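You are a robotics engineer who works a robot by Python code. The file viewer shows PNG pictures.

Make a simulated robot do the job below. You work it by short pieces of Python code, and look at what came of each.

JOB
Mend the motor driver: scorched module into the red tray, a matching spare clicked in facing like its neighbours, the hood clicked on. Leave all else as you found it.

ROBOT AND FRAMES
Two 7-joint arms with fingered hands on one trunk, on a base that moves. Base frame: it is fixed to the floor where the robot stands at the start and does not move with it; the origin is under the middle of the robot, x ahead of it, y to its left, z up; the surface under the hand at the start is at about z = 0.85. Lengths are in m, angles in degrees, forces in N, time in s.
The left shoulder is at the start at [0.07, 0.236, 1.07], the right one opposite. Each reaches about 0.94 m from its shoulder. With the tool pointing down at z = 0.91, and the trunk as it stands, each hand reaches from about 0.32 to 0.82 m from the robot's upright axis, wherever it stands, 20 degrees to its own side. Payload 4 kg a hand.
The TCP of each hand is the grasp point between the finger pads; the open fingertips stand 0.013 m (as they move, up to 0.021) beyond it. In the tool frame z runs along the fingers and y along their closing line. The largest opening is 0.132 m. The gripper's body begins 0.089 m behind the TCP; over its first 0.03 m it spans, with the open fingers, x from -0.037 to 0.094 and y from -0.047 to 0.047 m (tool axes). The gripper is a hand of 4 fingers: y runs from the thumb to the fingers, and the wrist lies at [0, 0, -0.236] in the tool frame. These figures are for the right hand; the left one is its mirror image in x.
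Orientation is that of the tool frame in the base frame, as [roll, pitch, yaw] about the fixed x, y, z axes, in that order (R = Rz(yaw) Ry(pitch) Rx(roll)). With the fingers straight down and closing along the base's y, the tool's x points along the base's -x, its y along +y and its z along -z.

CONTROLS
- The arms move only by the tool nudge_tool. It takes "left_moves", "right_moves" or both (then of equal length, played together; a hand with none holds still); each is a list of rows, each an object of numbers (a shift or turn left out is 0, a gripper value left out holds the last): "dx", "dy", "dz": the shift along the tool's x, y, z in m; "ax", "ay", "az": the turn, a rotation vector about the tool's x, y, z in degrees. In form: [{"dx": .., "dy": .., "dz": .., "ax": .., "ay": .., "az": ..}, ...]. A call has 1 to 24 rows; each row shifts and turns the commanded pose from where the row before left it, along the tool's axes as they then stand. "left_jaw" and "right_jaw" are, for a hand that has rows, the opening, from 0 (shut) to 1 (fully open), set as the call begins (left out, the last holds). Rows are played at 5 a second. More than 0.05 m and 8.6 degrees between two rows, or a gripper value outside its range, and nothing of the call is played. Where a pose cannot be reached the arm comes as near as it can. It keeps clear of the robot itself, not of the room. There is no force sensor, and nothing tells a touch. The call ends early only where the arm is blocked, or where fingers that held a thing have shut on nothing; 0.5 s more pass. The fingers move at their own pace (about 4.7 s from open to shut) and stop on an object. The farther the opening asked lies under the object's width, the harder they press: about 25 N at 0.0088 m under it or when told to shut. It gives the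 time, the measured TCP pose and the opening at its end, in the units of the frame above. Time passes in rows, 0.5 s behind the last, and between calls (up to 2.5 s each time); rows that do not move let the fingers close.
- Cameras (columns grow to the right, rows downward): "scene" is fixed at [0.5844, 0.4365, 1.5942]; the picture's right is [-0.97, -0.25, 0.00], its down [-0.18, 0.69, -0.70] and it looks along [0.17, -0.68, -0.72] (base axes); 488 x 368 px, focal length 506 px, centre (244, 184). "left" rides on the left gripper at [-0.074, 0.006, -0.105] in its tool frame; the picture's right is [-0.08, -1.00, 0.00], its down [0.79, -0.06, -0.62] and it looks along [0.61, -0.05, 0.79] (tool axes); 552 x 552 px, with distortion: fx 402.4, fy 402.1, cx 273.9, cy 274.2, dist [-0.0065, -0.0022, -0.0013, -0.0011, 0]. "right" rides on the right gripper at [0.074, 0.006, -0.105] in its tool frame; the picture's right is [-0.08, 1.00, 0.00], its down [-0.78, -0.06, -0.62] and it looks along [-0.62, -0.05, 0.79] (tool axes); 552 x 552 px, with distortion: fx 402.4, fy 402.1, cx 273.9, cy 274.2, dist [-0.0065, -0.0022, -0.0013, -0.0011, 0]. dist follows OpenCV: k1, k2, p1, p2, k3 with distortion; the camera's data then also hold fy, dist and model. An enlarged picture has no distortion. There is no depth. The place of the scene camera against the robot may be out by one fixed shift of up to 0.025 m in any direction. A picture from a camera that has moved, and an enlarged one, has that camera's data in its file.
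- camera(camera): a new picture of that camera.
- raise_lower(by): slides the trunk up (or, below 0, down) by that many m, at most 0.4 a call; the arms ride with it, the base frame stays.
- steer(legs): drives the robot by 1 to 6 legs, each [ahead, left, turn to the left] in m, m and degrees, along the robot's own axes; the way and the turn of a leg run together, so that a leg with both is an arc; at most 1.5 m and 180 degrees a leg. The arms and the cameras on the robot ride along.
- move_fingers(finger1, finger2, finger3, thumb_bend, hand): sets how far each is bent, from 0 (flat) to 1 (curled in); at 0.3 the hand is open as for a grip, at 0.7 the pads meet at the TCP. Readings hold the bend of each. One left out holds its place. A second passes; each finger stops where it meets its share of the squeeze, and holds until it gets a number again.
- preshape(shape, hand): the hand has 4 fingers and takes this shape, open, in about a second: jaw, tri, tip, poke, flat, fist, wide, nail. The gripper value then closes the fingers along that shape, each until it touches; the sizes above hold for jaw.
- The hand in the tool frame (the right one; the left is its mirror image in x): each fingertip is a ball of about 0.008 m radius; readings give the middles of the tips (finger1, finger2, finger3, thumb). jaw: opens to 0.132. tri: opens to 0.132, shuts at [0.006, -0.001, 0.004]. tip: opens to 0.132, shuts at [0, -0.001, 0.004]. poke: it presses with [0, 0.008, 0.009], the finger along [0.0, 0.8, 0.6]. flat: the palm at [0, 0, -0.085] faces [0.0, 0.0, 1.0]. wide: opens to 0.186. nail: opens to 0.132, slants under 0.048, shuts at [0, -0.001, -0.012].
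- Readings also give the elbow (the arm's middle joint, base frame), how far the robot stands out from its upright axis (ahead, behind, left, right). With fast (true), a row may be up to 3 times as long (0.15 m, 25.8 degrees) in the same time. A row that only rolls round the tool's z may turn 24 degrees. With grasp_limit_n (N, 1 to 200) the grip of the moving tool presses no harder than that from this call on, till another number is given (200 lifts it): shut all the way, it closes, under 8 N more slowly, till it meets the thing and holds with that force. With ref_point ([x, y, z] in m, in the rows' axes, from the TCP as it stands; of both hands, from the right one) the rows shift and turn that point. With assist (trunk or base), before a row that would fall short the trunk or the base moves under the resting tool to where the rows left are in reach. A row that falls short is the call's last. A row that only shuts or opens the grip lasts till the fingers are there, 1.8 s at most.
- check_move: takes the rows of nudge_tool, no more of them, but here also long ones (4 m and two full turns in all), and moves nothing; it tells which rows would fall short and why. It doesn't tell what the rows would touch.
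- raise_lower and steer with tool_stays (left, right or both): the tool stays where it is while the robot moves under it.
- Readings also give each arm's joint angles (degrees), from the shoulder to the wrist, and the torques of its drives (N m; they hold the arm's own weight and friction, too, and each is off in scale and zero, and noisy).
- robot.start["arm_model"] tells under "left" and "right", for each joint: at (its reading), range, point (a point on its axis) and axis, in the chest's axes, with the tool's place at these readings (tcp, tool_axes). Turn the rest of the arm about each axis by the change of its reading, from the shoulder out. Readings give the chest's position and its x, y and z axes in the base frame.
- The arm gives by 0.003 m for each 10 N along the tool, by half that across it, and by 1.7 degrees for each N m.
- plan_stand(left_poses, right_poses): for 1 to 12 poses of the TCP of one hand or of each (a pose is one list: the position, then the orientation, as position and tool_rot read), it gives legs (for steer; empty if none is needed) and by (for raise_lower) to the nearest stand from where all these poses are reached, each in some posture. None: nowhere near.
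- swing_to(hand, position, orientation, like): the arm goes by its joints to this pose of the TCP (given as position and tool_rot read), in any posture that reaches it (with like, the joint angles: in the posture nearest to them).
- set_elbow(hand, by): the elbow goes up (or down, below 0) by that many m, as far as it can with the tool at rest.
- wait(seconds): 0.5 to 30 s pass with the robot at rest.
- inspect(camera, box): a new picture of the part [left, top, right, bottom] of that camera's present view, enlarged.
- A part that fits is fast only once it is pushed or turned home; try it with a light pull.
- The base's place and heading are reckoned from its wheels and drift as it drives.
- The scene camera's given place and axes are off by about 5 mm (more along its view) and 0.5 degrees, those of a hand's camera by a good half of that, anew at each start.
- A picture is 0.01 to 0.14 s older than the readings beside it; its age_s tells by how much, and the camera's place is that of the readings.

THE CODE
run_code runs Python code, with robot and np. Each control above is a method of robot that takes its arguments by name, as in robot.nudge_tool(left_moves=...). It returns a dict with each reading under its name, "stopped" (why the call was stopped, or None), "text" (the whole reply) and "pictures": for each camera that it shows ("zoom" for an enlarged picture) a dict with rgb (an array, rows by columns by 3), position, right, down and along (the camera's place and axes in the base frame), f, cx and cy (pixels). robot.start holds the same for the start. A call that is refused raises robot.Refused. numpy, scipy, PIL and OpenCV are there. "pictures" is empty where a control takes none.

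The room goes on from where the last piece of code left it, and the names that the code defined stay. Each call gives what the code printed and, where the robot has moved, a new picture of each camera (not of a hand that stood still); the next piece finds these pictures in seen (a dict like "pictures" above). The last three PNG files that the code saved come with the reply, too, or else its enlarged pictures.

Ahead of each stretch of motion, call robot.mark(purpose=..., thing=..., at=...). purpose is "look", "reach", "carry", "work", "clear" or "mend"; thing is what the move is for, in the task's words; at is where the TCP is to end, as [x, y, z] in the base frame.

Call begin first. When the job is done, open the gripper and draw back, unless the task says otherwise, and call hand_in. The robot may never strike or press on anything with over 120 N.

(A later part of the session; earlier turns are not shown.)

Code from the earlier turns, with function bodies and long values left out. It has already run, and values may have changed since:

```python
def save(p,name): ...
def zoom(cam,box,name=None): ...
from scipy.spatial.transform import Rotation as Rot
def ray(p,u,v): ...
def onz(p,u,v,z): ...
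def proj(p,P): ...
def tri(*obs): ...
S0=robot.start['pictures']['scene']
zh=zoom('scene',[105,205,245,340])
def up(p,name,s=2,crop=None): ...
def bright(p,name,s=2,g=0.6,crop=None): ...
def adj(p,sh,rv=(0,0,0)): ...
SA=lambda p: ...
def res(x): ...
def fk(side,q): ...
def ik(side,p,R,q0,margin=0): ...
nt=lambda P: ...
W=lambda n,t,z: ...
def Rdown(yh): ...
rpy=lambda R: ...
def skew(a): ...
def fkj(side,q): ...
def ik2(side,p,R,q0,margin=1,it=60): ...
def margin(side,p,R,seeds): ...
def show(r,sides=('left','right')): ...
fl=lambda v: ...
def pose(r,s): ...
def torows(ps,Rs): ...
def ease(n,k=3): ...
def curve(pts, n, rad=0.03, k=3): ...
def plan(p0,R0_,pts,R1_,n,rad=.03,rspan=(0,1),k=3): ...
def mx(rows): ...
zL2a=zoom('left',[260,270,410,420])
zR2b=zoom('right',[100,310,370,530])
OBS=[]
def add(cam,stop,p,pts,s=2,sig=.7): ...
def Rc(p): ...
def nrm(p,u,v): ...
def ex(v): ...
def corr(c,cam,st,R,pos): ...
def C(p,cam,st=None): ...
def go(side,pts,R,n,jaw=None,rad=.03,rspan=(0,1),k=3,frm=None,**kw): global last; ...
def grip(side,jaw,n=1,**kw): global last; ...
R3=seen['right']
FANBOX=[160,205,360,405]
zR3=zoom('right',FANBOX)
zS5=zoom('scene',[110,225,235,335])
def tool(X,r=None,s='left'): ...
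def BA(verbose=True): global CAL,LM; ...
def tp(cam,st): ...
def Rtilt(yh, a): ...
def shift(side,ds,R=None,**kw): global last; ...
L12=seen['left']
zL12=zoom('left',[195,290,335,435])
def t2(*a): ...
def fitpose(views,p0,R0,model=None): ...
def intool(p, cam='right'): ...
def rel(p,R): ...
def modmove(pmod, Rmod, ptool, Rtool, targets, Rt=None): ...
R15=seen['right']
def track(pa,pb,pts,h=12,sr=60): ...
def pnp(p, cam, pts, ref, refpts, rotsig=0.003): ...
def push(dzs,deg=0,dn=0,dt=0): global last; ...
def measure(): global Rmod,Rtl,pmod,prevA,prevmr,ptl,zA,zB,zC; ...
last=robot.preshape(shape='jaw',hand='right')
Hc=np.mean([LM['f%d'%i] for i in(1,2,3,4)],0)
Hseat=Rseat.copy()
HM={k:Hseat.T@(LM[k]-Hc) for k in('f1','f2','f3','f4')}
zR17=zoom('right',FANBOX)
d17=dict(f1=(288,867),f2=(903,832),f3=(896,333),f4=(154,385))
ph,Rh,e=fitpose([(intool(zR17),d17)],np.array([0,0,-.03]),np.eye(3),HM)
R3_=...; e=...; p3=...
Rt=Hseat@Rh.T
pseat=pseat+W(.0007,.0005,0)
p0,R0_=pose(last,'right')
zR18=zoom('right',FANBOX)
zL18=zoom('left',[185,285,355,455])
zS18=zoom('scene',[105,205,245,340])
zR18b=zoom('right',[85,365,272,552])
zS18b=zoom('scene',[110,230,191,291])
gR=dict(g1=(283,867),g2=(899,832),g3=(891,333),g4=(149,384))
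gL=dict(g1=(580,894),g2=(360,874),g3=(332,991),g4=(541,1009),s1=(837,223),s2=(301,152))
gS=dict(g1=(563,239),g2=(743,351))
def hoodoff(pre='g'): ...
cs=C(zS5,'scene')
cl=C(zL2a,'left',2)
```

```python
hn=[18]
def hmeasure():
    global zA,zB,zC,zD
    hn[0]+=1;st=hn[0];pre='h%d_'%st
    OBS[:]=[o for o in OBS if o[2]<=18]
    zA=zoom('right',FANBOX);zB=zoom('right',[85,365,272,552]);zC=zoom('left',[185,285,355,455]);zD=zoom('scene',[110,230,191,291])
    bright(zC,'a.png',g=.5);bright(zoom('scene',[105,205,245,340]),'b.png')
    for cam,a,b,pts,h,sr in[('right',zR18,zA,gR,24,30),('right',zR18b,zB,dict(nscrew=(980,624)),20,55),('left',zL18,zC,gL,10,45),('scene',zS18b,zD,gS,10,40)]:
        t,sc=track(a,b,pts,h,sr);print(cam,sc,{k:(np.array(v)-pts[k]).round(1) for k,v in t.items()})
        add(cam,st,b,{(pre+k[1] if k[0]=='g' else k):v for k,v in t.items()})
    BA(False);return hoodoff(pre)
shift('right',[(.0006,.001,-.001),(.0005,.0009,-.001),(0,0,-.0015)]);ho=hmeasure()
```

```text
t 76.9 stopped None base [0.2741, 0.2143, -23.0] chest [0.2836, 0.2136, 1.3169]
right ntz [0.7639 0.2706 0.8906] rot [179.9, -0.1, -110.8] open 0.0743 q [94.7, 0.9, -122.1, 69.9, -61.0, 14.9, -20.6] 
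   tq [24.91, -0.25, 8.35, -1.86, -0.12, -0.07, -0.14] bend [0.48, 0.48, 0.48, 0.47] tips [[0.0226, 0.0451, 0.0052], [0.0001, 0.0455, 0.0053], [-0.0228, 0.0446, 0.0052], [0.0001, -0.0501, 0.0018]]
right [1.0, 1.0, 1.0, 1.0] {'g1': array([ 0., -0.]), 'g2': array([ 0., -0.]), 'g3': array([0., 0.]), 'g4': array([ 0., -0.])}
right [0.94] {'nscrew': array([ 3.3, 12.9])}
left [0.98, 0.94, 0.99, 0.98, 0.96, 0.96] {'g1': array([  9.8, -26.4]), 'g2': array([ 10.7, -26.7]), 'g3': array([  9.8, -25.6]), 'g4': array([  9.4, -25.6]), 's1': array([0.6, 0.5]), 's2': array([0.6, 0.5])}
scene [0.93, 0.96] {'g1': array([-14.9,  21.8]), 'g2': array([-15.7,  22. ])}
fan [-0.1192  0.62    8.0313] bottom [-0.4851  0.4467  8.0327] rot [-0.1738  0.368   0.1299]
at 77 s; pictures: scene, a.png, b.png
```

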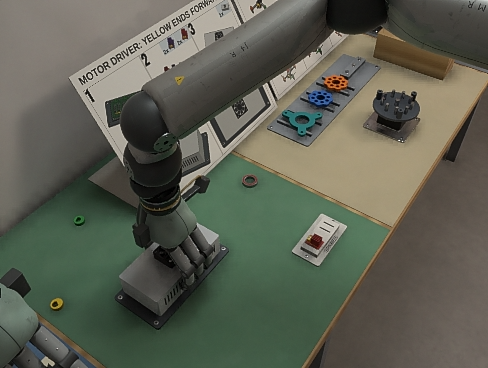

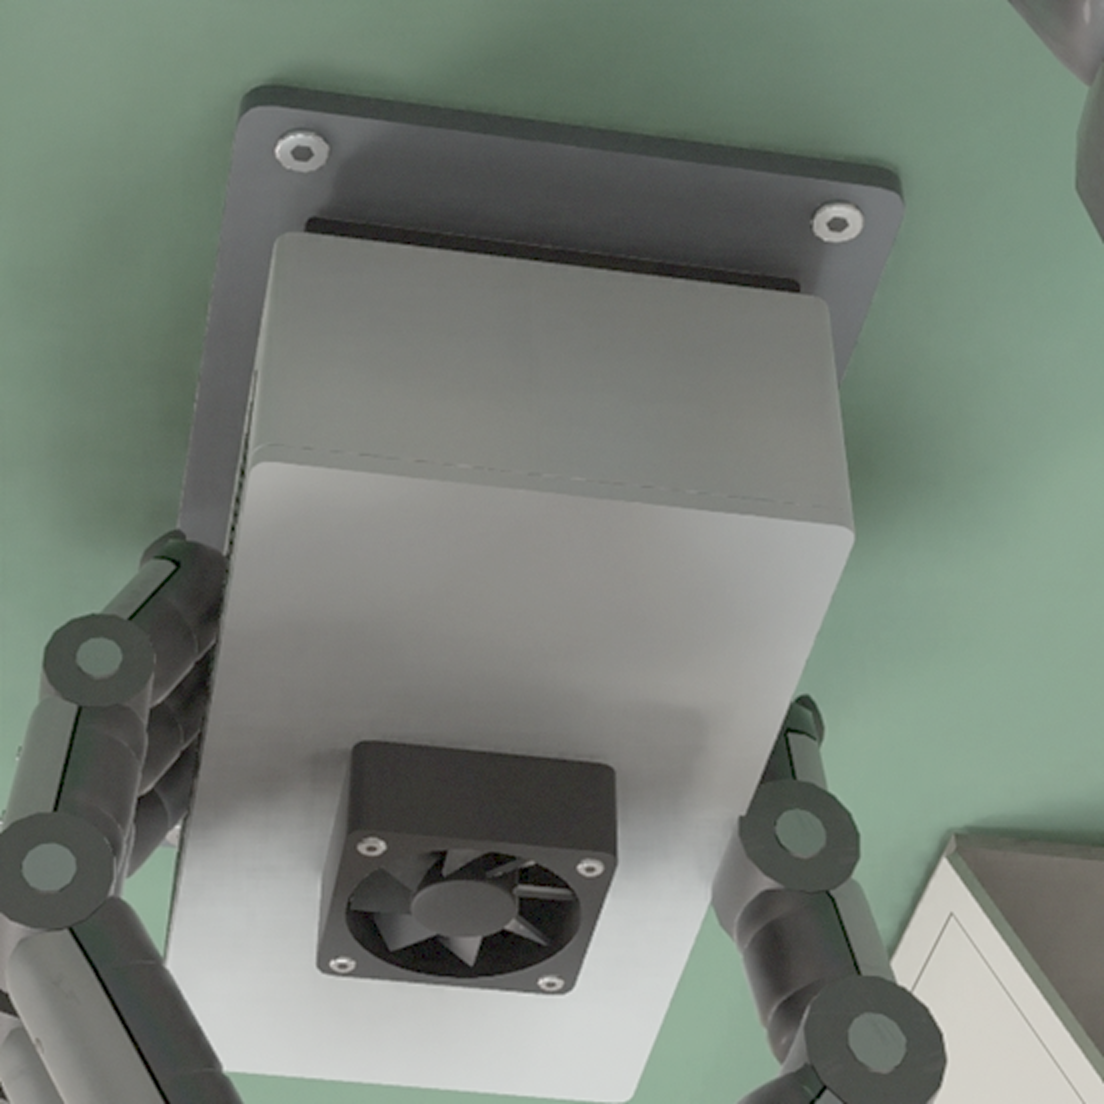

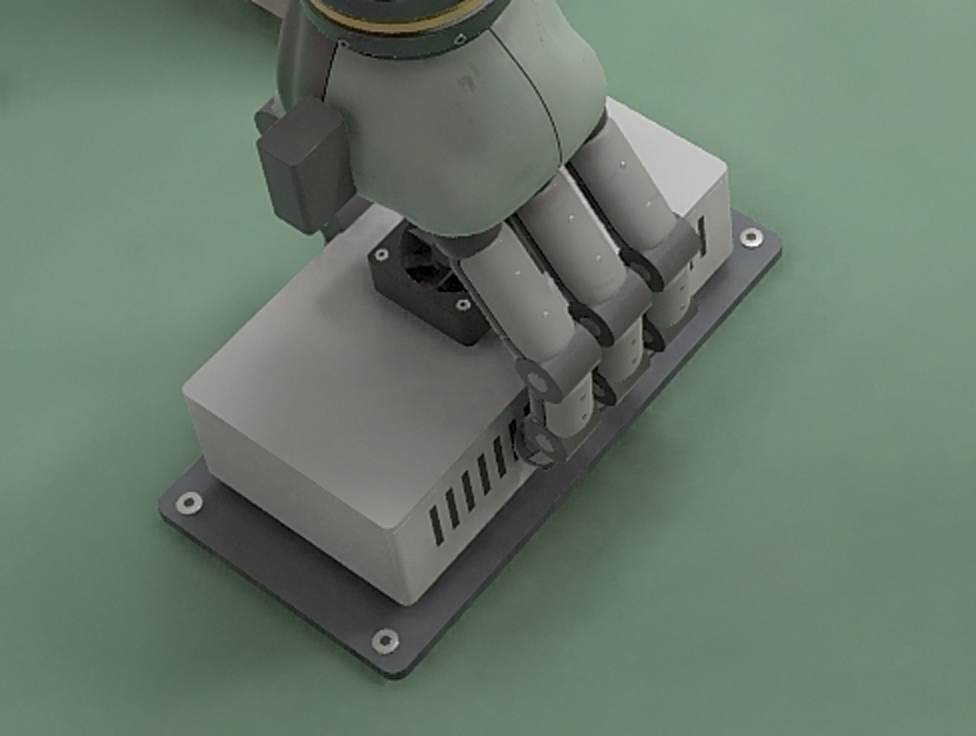

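```python
robot.mark(purpose='work',thing='hood',at=fl(pseat))
shift('right',[(.0004,-.0002,-.0015),(0,0,-.002),(0,0,-.002),(0,0,-.002),(0,0,-.002),(0,0,-.0015)]);ho=hmeasure()
```

```text
t 78.3 stopped None base [0.2741, 0.2143, -23.0] chest [0.2818, 0.2153, 1.3167]
right ntz [0.7625 0.2704 0.8826] rot [-179.9, -0.1, -110.8] open 0.0742 q [93.7, 0.6, -122.4, 69.0, -60.4, 14.4, -20.9] 
   tq [20.99, -0.4, 7.13, -1.82, 0.23, -0.43, -0.05] bend [0.48, 0.48, 0.48, 0.47] tips [[0.0226, 0.0451, 0.0052], [0.0001, 0.0455, 0.0053], [-0.0228, 0.0446, 0.0052], [0.0001, -0.0501, 0.0018]]
right [0.99, 0.98, 0.99, 0.99] {'g1': array([2. , 4.3]), 'g2': array([3.1, 3.7]), 'g3': array([4.4, 3.9]), 'g4': array([2.4, 4.3])}
right [0.95] {'nscrew': array([ 7. , 79.4])}
left [0.97, 0.96, 0.98, 0.96, 0.97, 0.96] {'g1': array([ 12.6, -74.2]), 'g2': array([ 17.3, -75.7]), 'g3': array([ 16.7, -74.2]), 'g4': array([ 11.9, -72.9]), 's1': array([ 3.4, -1.7]), 's2': array([ 4. , -1.4])}
scene [0.93, 0.95] {'g1': array([-5.9, 53.3]), 'g2': array([-8. , 54.2])}
fan [0.0338 0.0339 0.0753] bottom [-0.0208 -0.1449  0.0756] rot [-0.1798  0.055   0.0585]
at 78 s; pictures: scene, right, a.png, b.png
```

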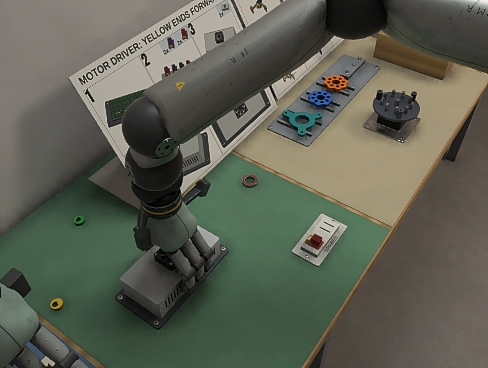

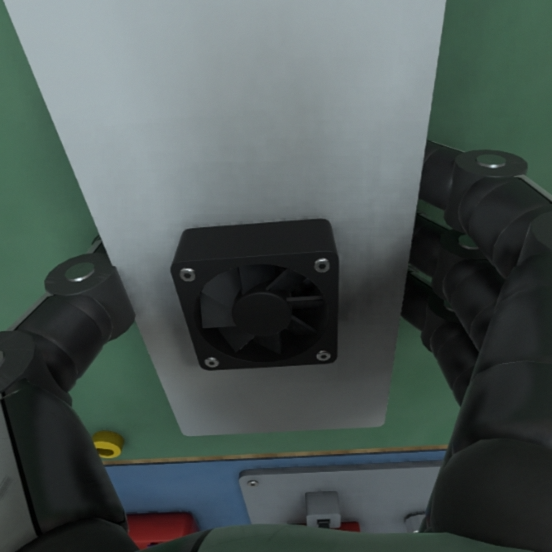

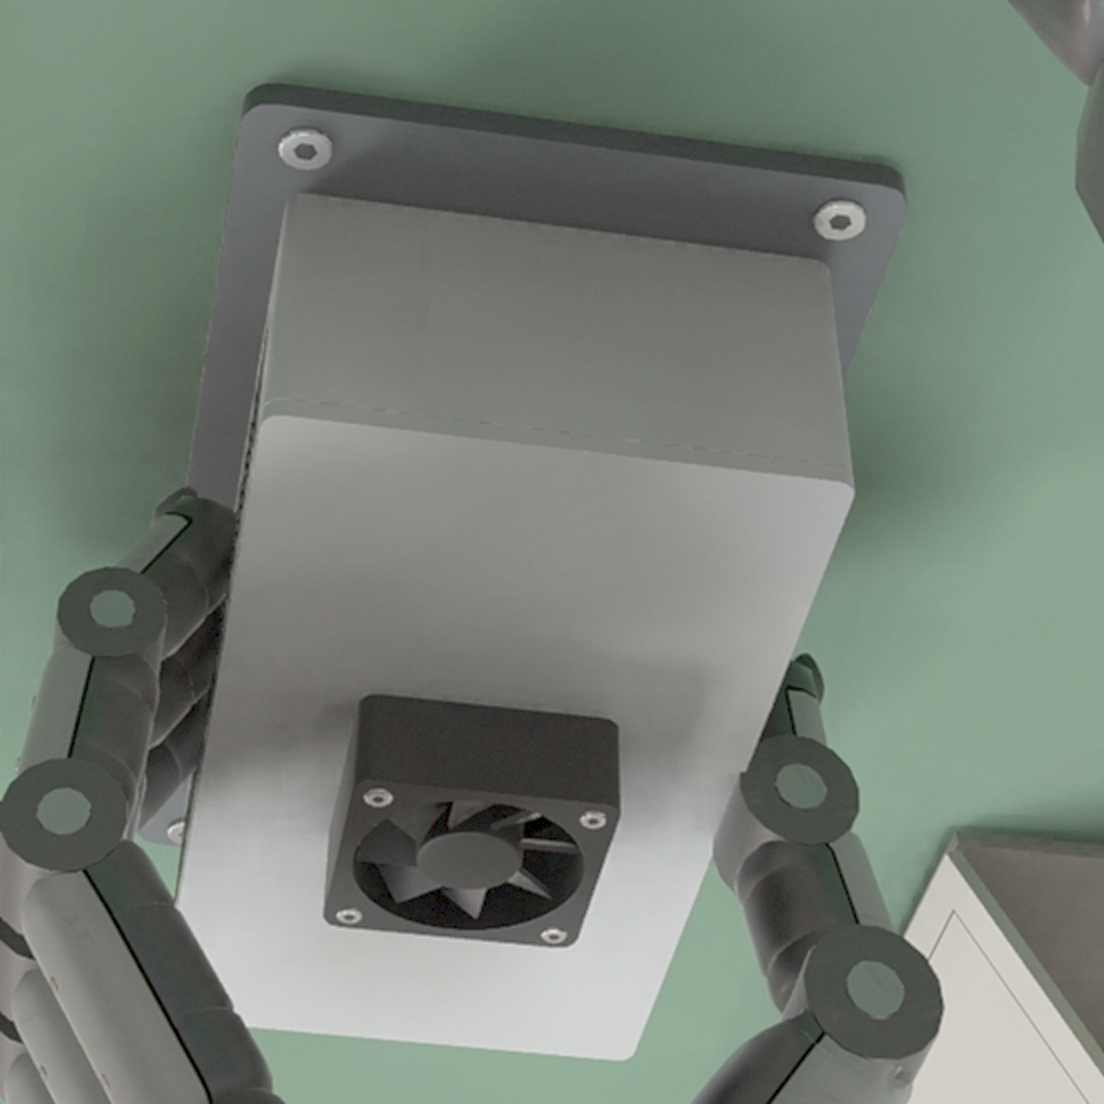

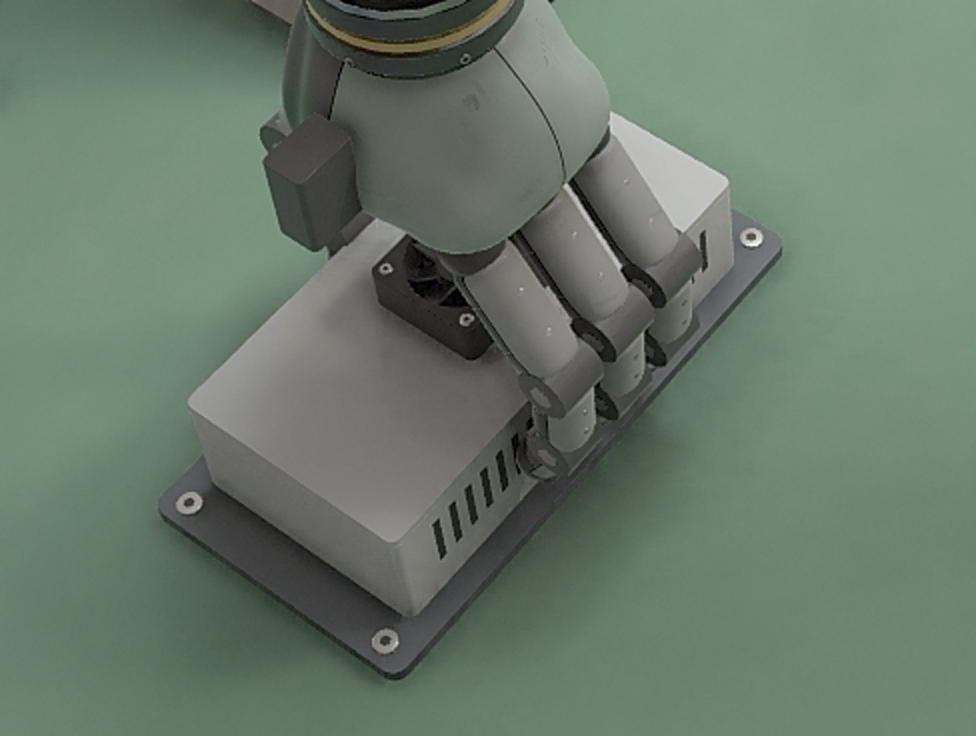

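```python
shift('right',[(0,0,-.0015),(0,0,-.0015)])
shift('right',[(0,0,.002),(0,0,.002),(0,0,.002),(0,0,.001),(0,0,.0006)]);ho=hmeasure()
```

```text
t 78.9 stopped None base [0.2741, 0.2143, -23.0] chest [0.282, 0.2158, 1.3171]
right ntz [0.7626 0.2704 0.8823] rot [-179.9, -0.1, -110.9] open 0.0742 q [93.6, 0.5, -122.5, 68.7, -60.4, 14.4, -21.0] 
   tq [18.89, -1.69, 5.46, -2.28, 0.55, -0.32, -0.12] bend [0.48, 0.48, 0.48, 0.47] tips [[0.0226, 0.0451, 0.0052], [0.0001, 0.0455, 0.0053], [-0.0228, 0.0446, 0.0052], [0.0001, -0.0501, 0.0018]]
t 80.1 stopped None base [0.2741, 0.2143, -23.0] chest [0.2843, 0.2144, 1.3176]
right ntz [0.7625 0.2703 0.883 ] rot [-180.0, 0.0, -110.9] open 0.0742 q [93.9, 0.8, -122.3, 69.4, -60.5, 14.3, -20.9] 
   tq [27.64, 1.27, 8.24, -3.26, -0.94, -0.4, -0.09] bend [0.48, 0.48, 0.48, 0.47] tips [[0.0226, 0.0451, 0.0052], [0.0001, 0.0455, 0.0053], [-0.0228, 0.0446, 0.0052], [0.0001, -0.0501, 0.0018]]
right [1.0, 0.97, 0.99, 0.99] {'g1': array([ 5.9, -0.2]), 'g2': array([ 5.5, -1.1]), 'g3': array([6.7, 0.1]), 'g4': array([7.8, 0.4])}
right [0.94] {'nscrew': array([ 7.3, 77.1])}
left [0.95, 0.97, 0.97, 0.98, 0.97, 0.96] {'g1': array([  9.4, -72.8]), 'g2': array([ 14.2, -74.3]), 'g3': array([ 13.9, -72.7]), 'g4': array([  9.6, -71.5]), 's1': array([ 0.7, -0.4]), 's2': array([ 0.7, -0.4])}
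scene [0.93, 0.96] {'g1': array([-5.9, 53.2]), 'g2': array([-7.9, 54.2])}
fan [0.0939 0.0055 0.0108] bottom [ 0.0353 -0.1189  0.011 ] rot [-0.125   0.059   0.1027]
at 80 s; pictures: scene, a.png, b.png
```

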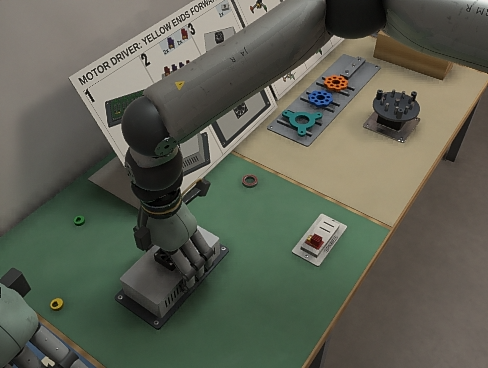

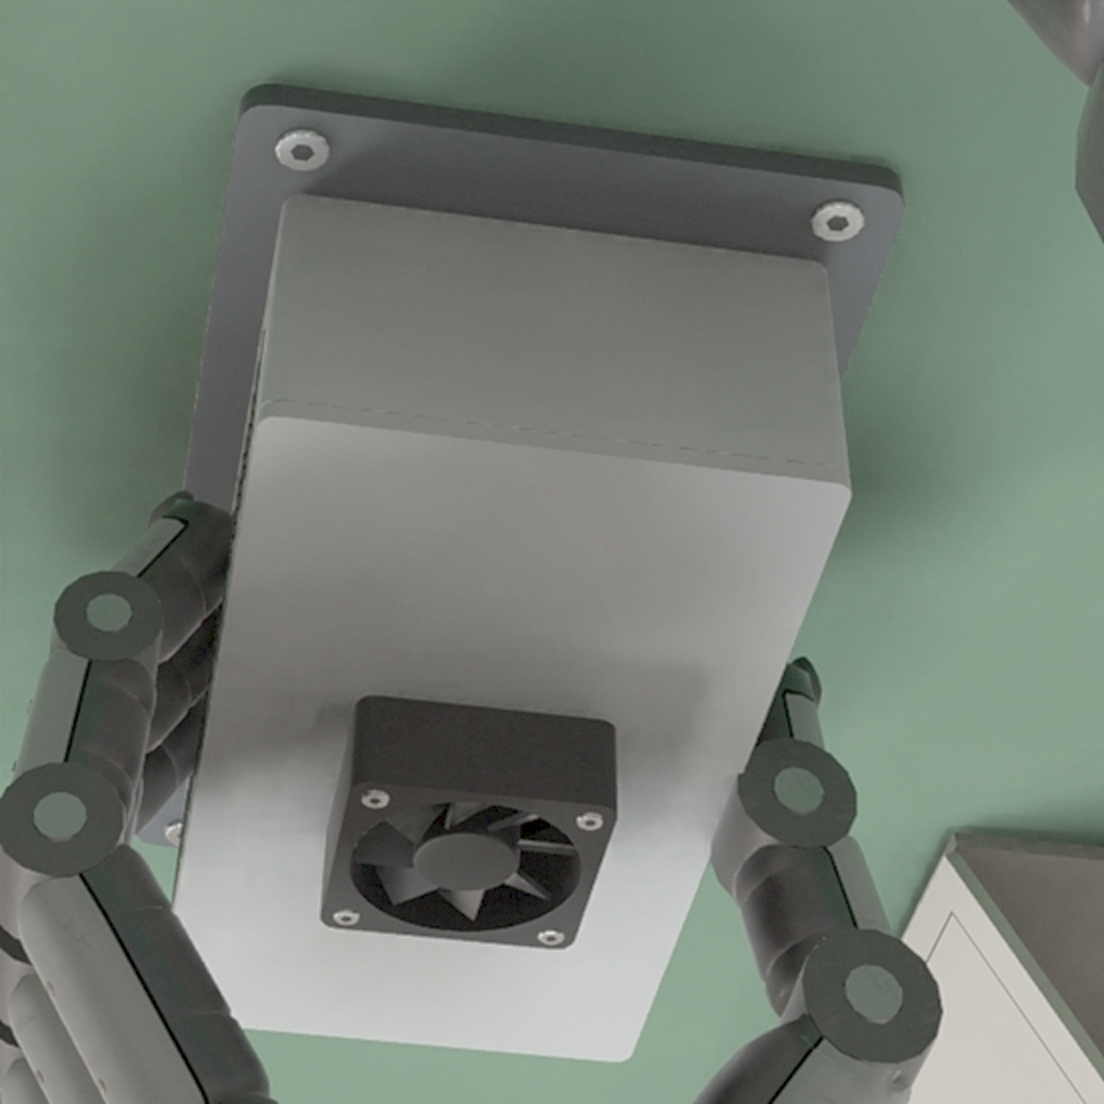

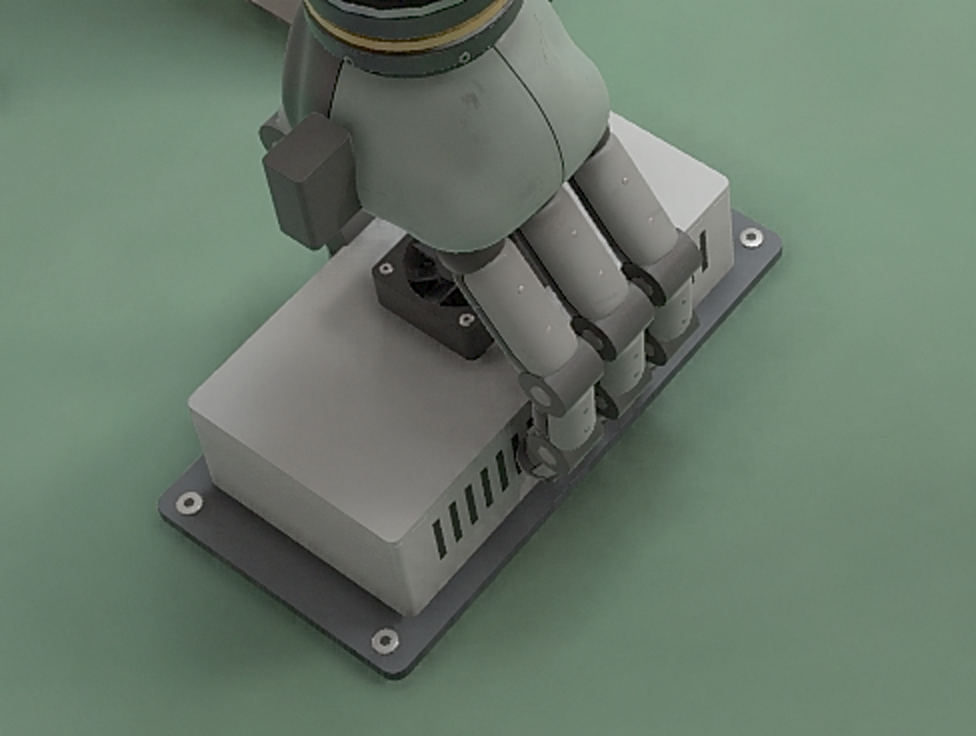

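```python
p0,R0_=pose(last,'right');pE=W(.68,.15,1.04)
robot.mark(purpose='clear',thing='hood',at=fl(pE))
grip('right',0.8)
go('right',[p0+[0,0,.12],pE],None,9,jaw=1.0,rad=.05)
zE=zoom('scene',[105,205,245,340])
bright({'rgb':np.hstack([zh['rgb'],zE['rgb']])},'a.png',s=1)
Lf=robot.camera(camera='left')['pictures']['left'];bright({'rgb':np.hstack([L12['rgb'],Lf['rgb']])},'b.png',s=1)
Sf=robot.camera(camera='scene')['pictures']['scene'];bright({'rgb':np.hstack([S0['rgb'],Sf['rgb']])},'c.png',s=1)
t,sc=track(zh,zE,dict(f1=(386,269),f2=(466,319),f3=(537,247),f4=(456,199),s2=(385,641)),8,8);print(t,sc)
```

```text
t 81.7 stopped None base [0.2741, 0.2142, -23.0] chest [0.2841, 0.2143, 1.3178]
right ntz [0.7646 0.2707 0.8853] rot [179.9, -0.1, -110.9] open 0.1039 q [94.0, 0.7, -122.3, 69.1, -60.8, 14.6, -21.0] 
   tq [25.61, -0.82, 8.3, -2.65, -0.17, 0.07, -0.13] bend [0.38, 0.38, 0.38, 0.39] tips [[0.0231, 0.0604, 0.0061], [0.0007, 0.0596, 0.005], [-0.0228, 0.0598, 0.005], [0.0001, -0.0625, 0.0049]]
t 84.1 stopped None base [0.2741, 0.2143, -23.0] chest [0.2828, 0.2129, 1.3168]
right ntz [0.6795 0.1483 1.0404] rot [179.9, -0.1, -110.9] open 0.1319 q [113.2, 28.6, -114.3, 108.3, -71.6, 15.1, -14.3] 
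   tq [20.61, -1.87, 9.21, -2.69, -0.26, 0.06, -0.02] bend [0.3, 0.29, 0.29, 0.26] tips [[0.023, 0.0742, 0.0049], [-0.0002, 0.0736, 0.005], [-0.0227, 0.0737, 0.0056], [-0.0005, -0.0766, 0.0039]]
{'f1': (np.float32(385.9582), np.float32(268.94388)), 'f2': (np.float32(466.00357), np.float32(318.96506)), 'f3': (np.float32(537.0567), np.float32(246.99957)), 'f4': (np.float32(455.9833), np.float32(199.02055)), 's2': (np.float32(384.95944), np.float32(640.91925))} [1.0, 1.0, 0.99, 0.99, 0.99]
at 84 s; pictures: scene, right, a.png, b.png, c.png
```

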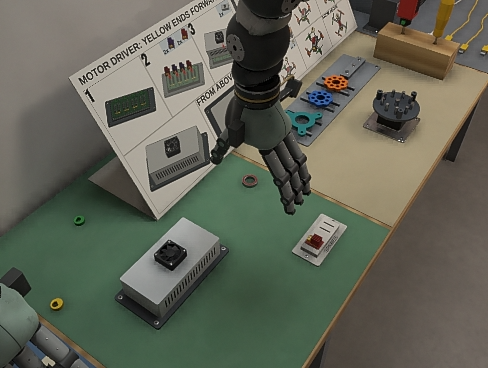

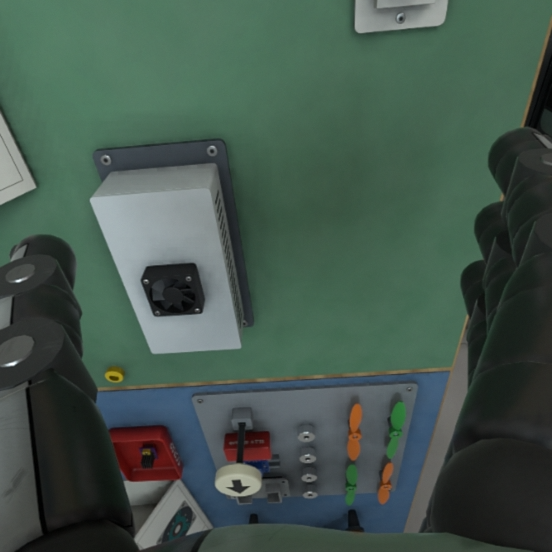

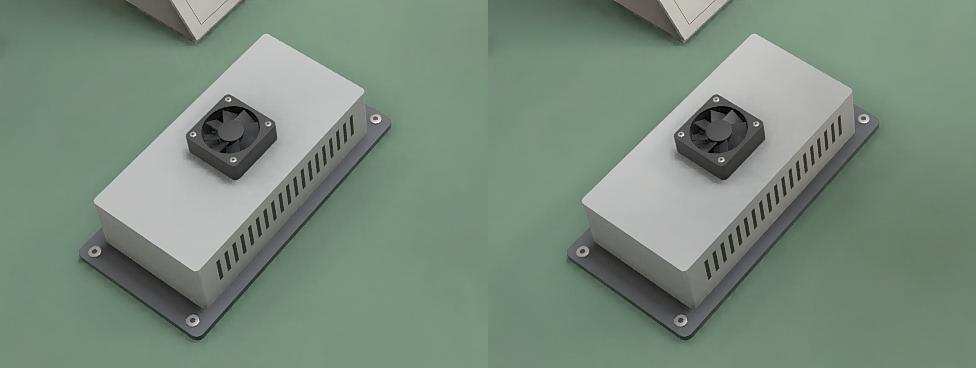

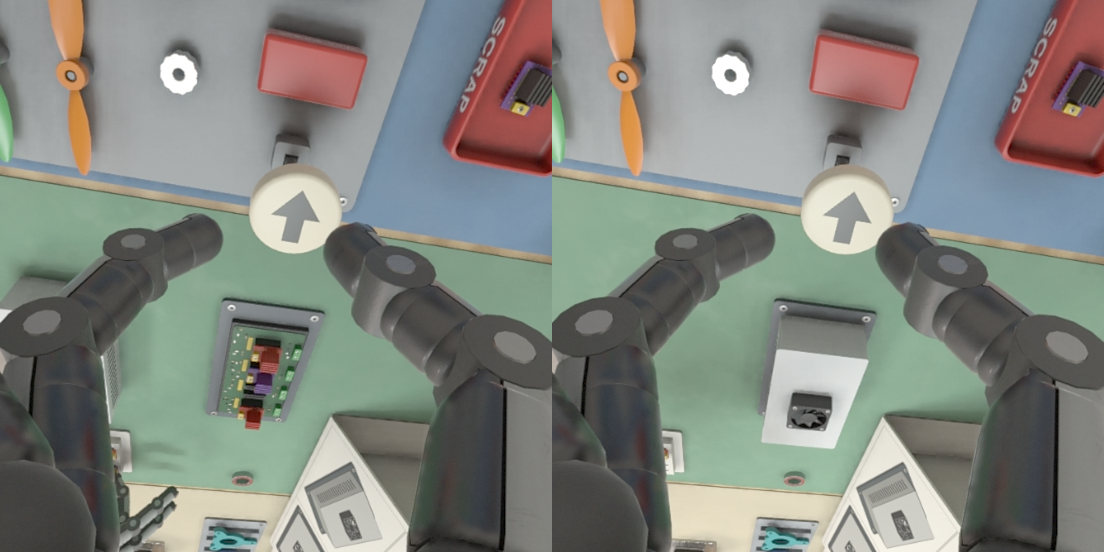

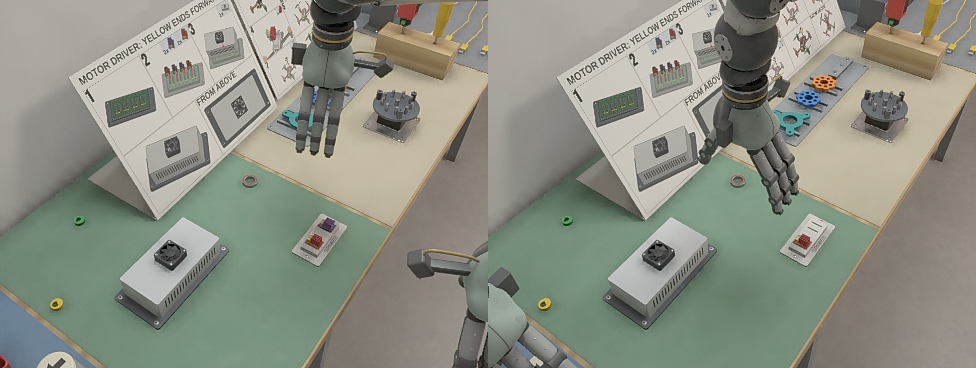

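Request:
hand_in()

```text
Handed in.
```

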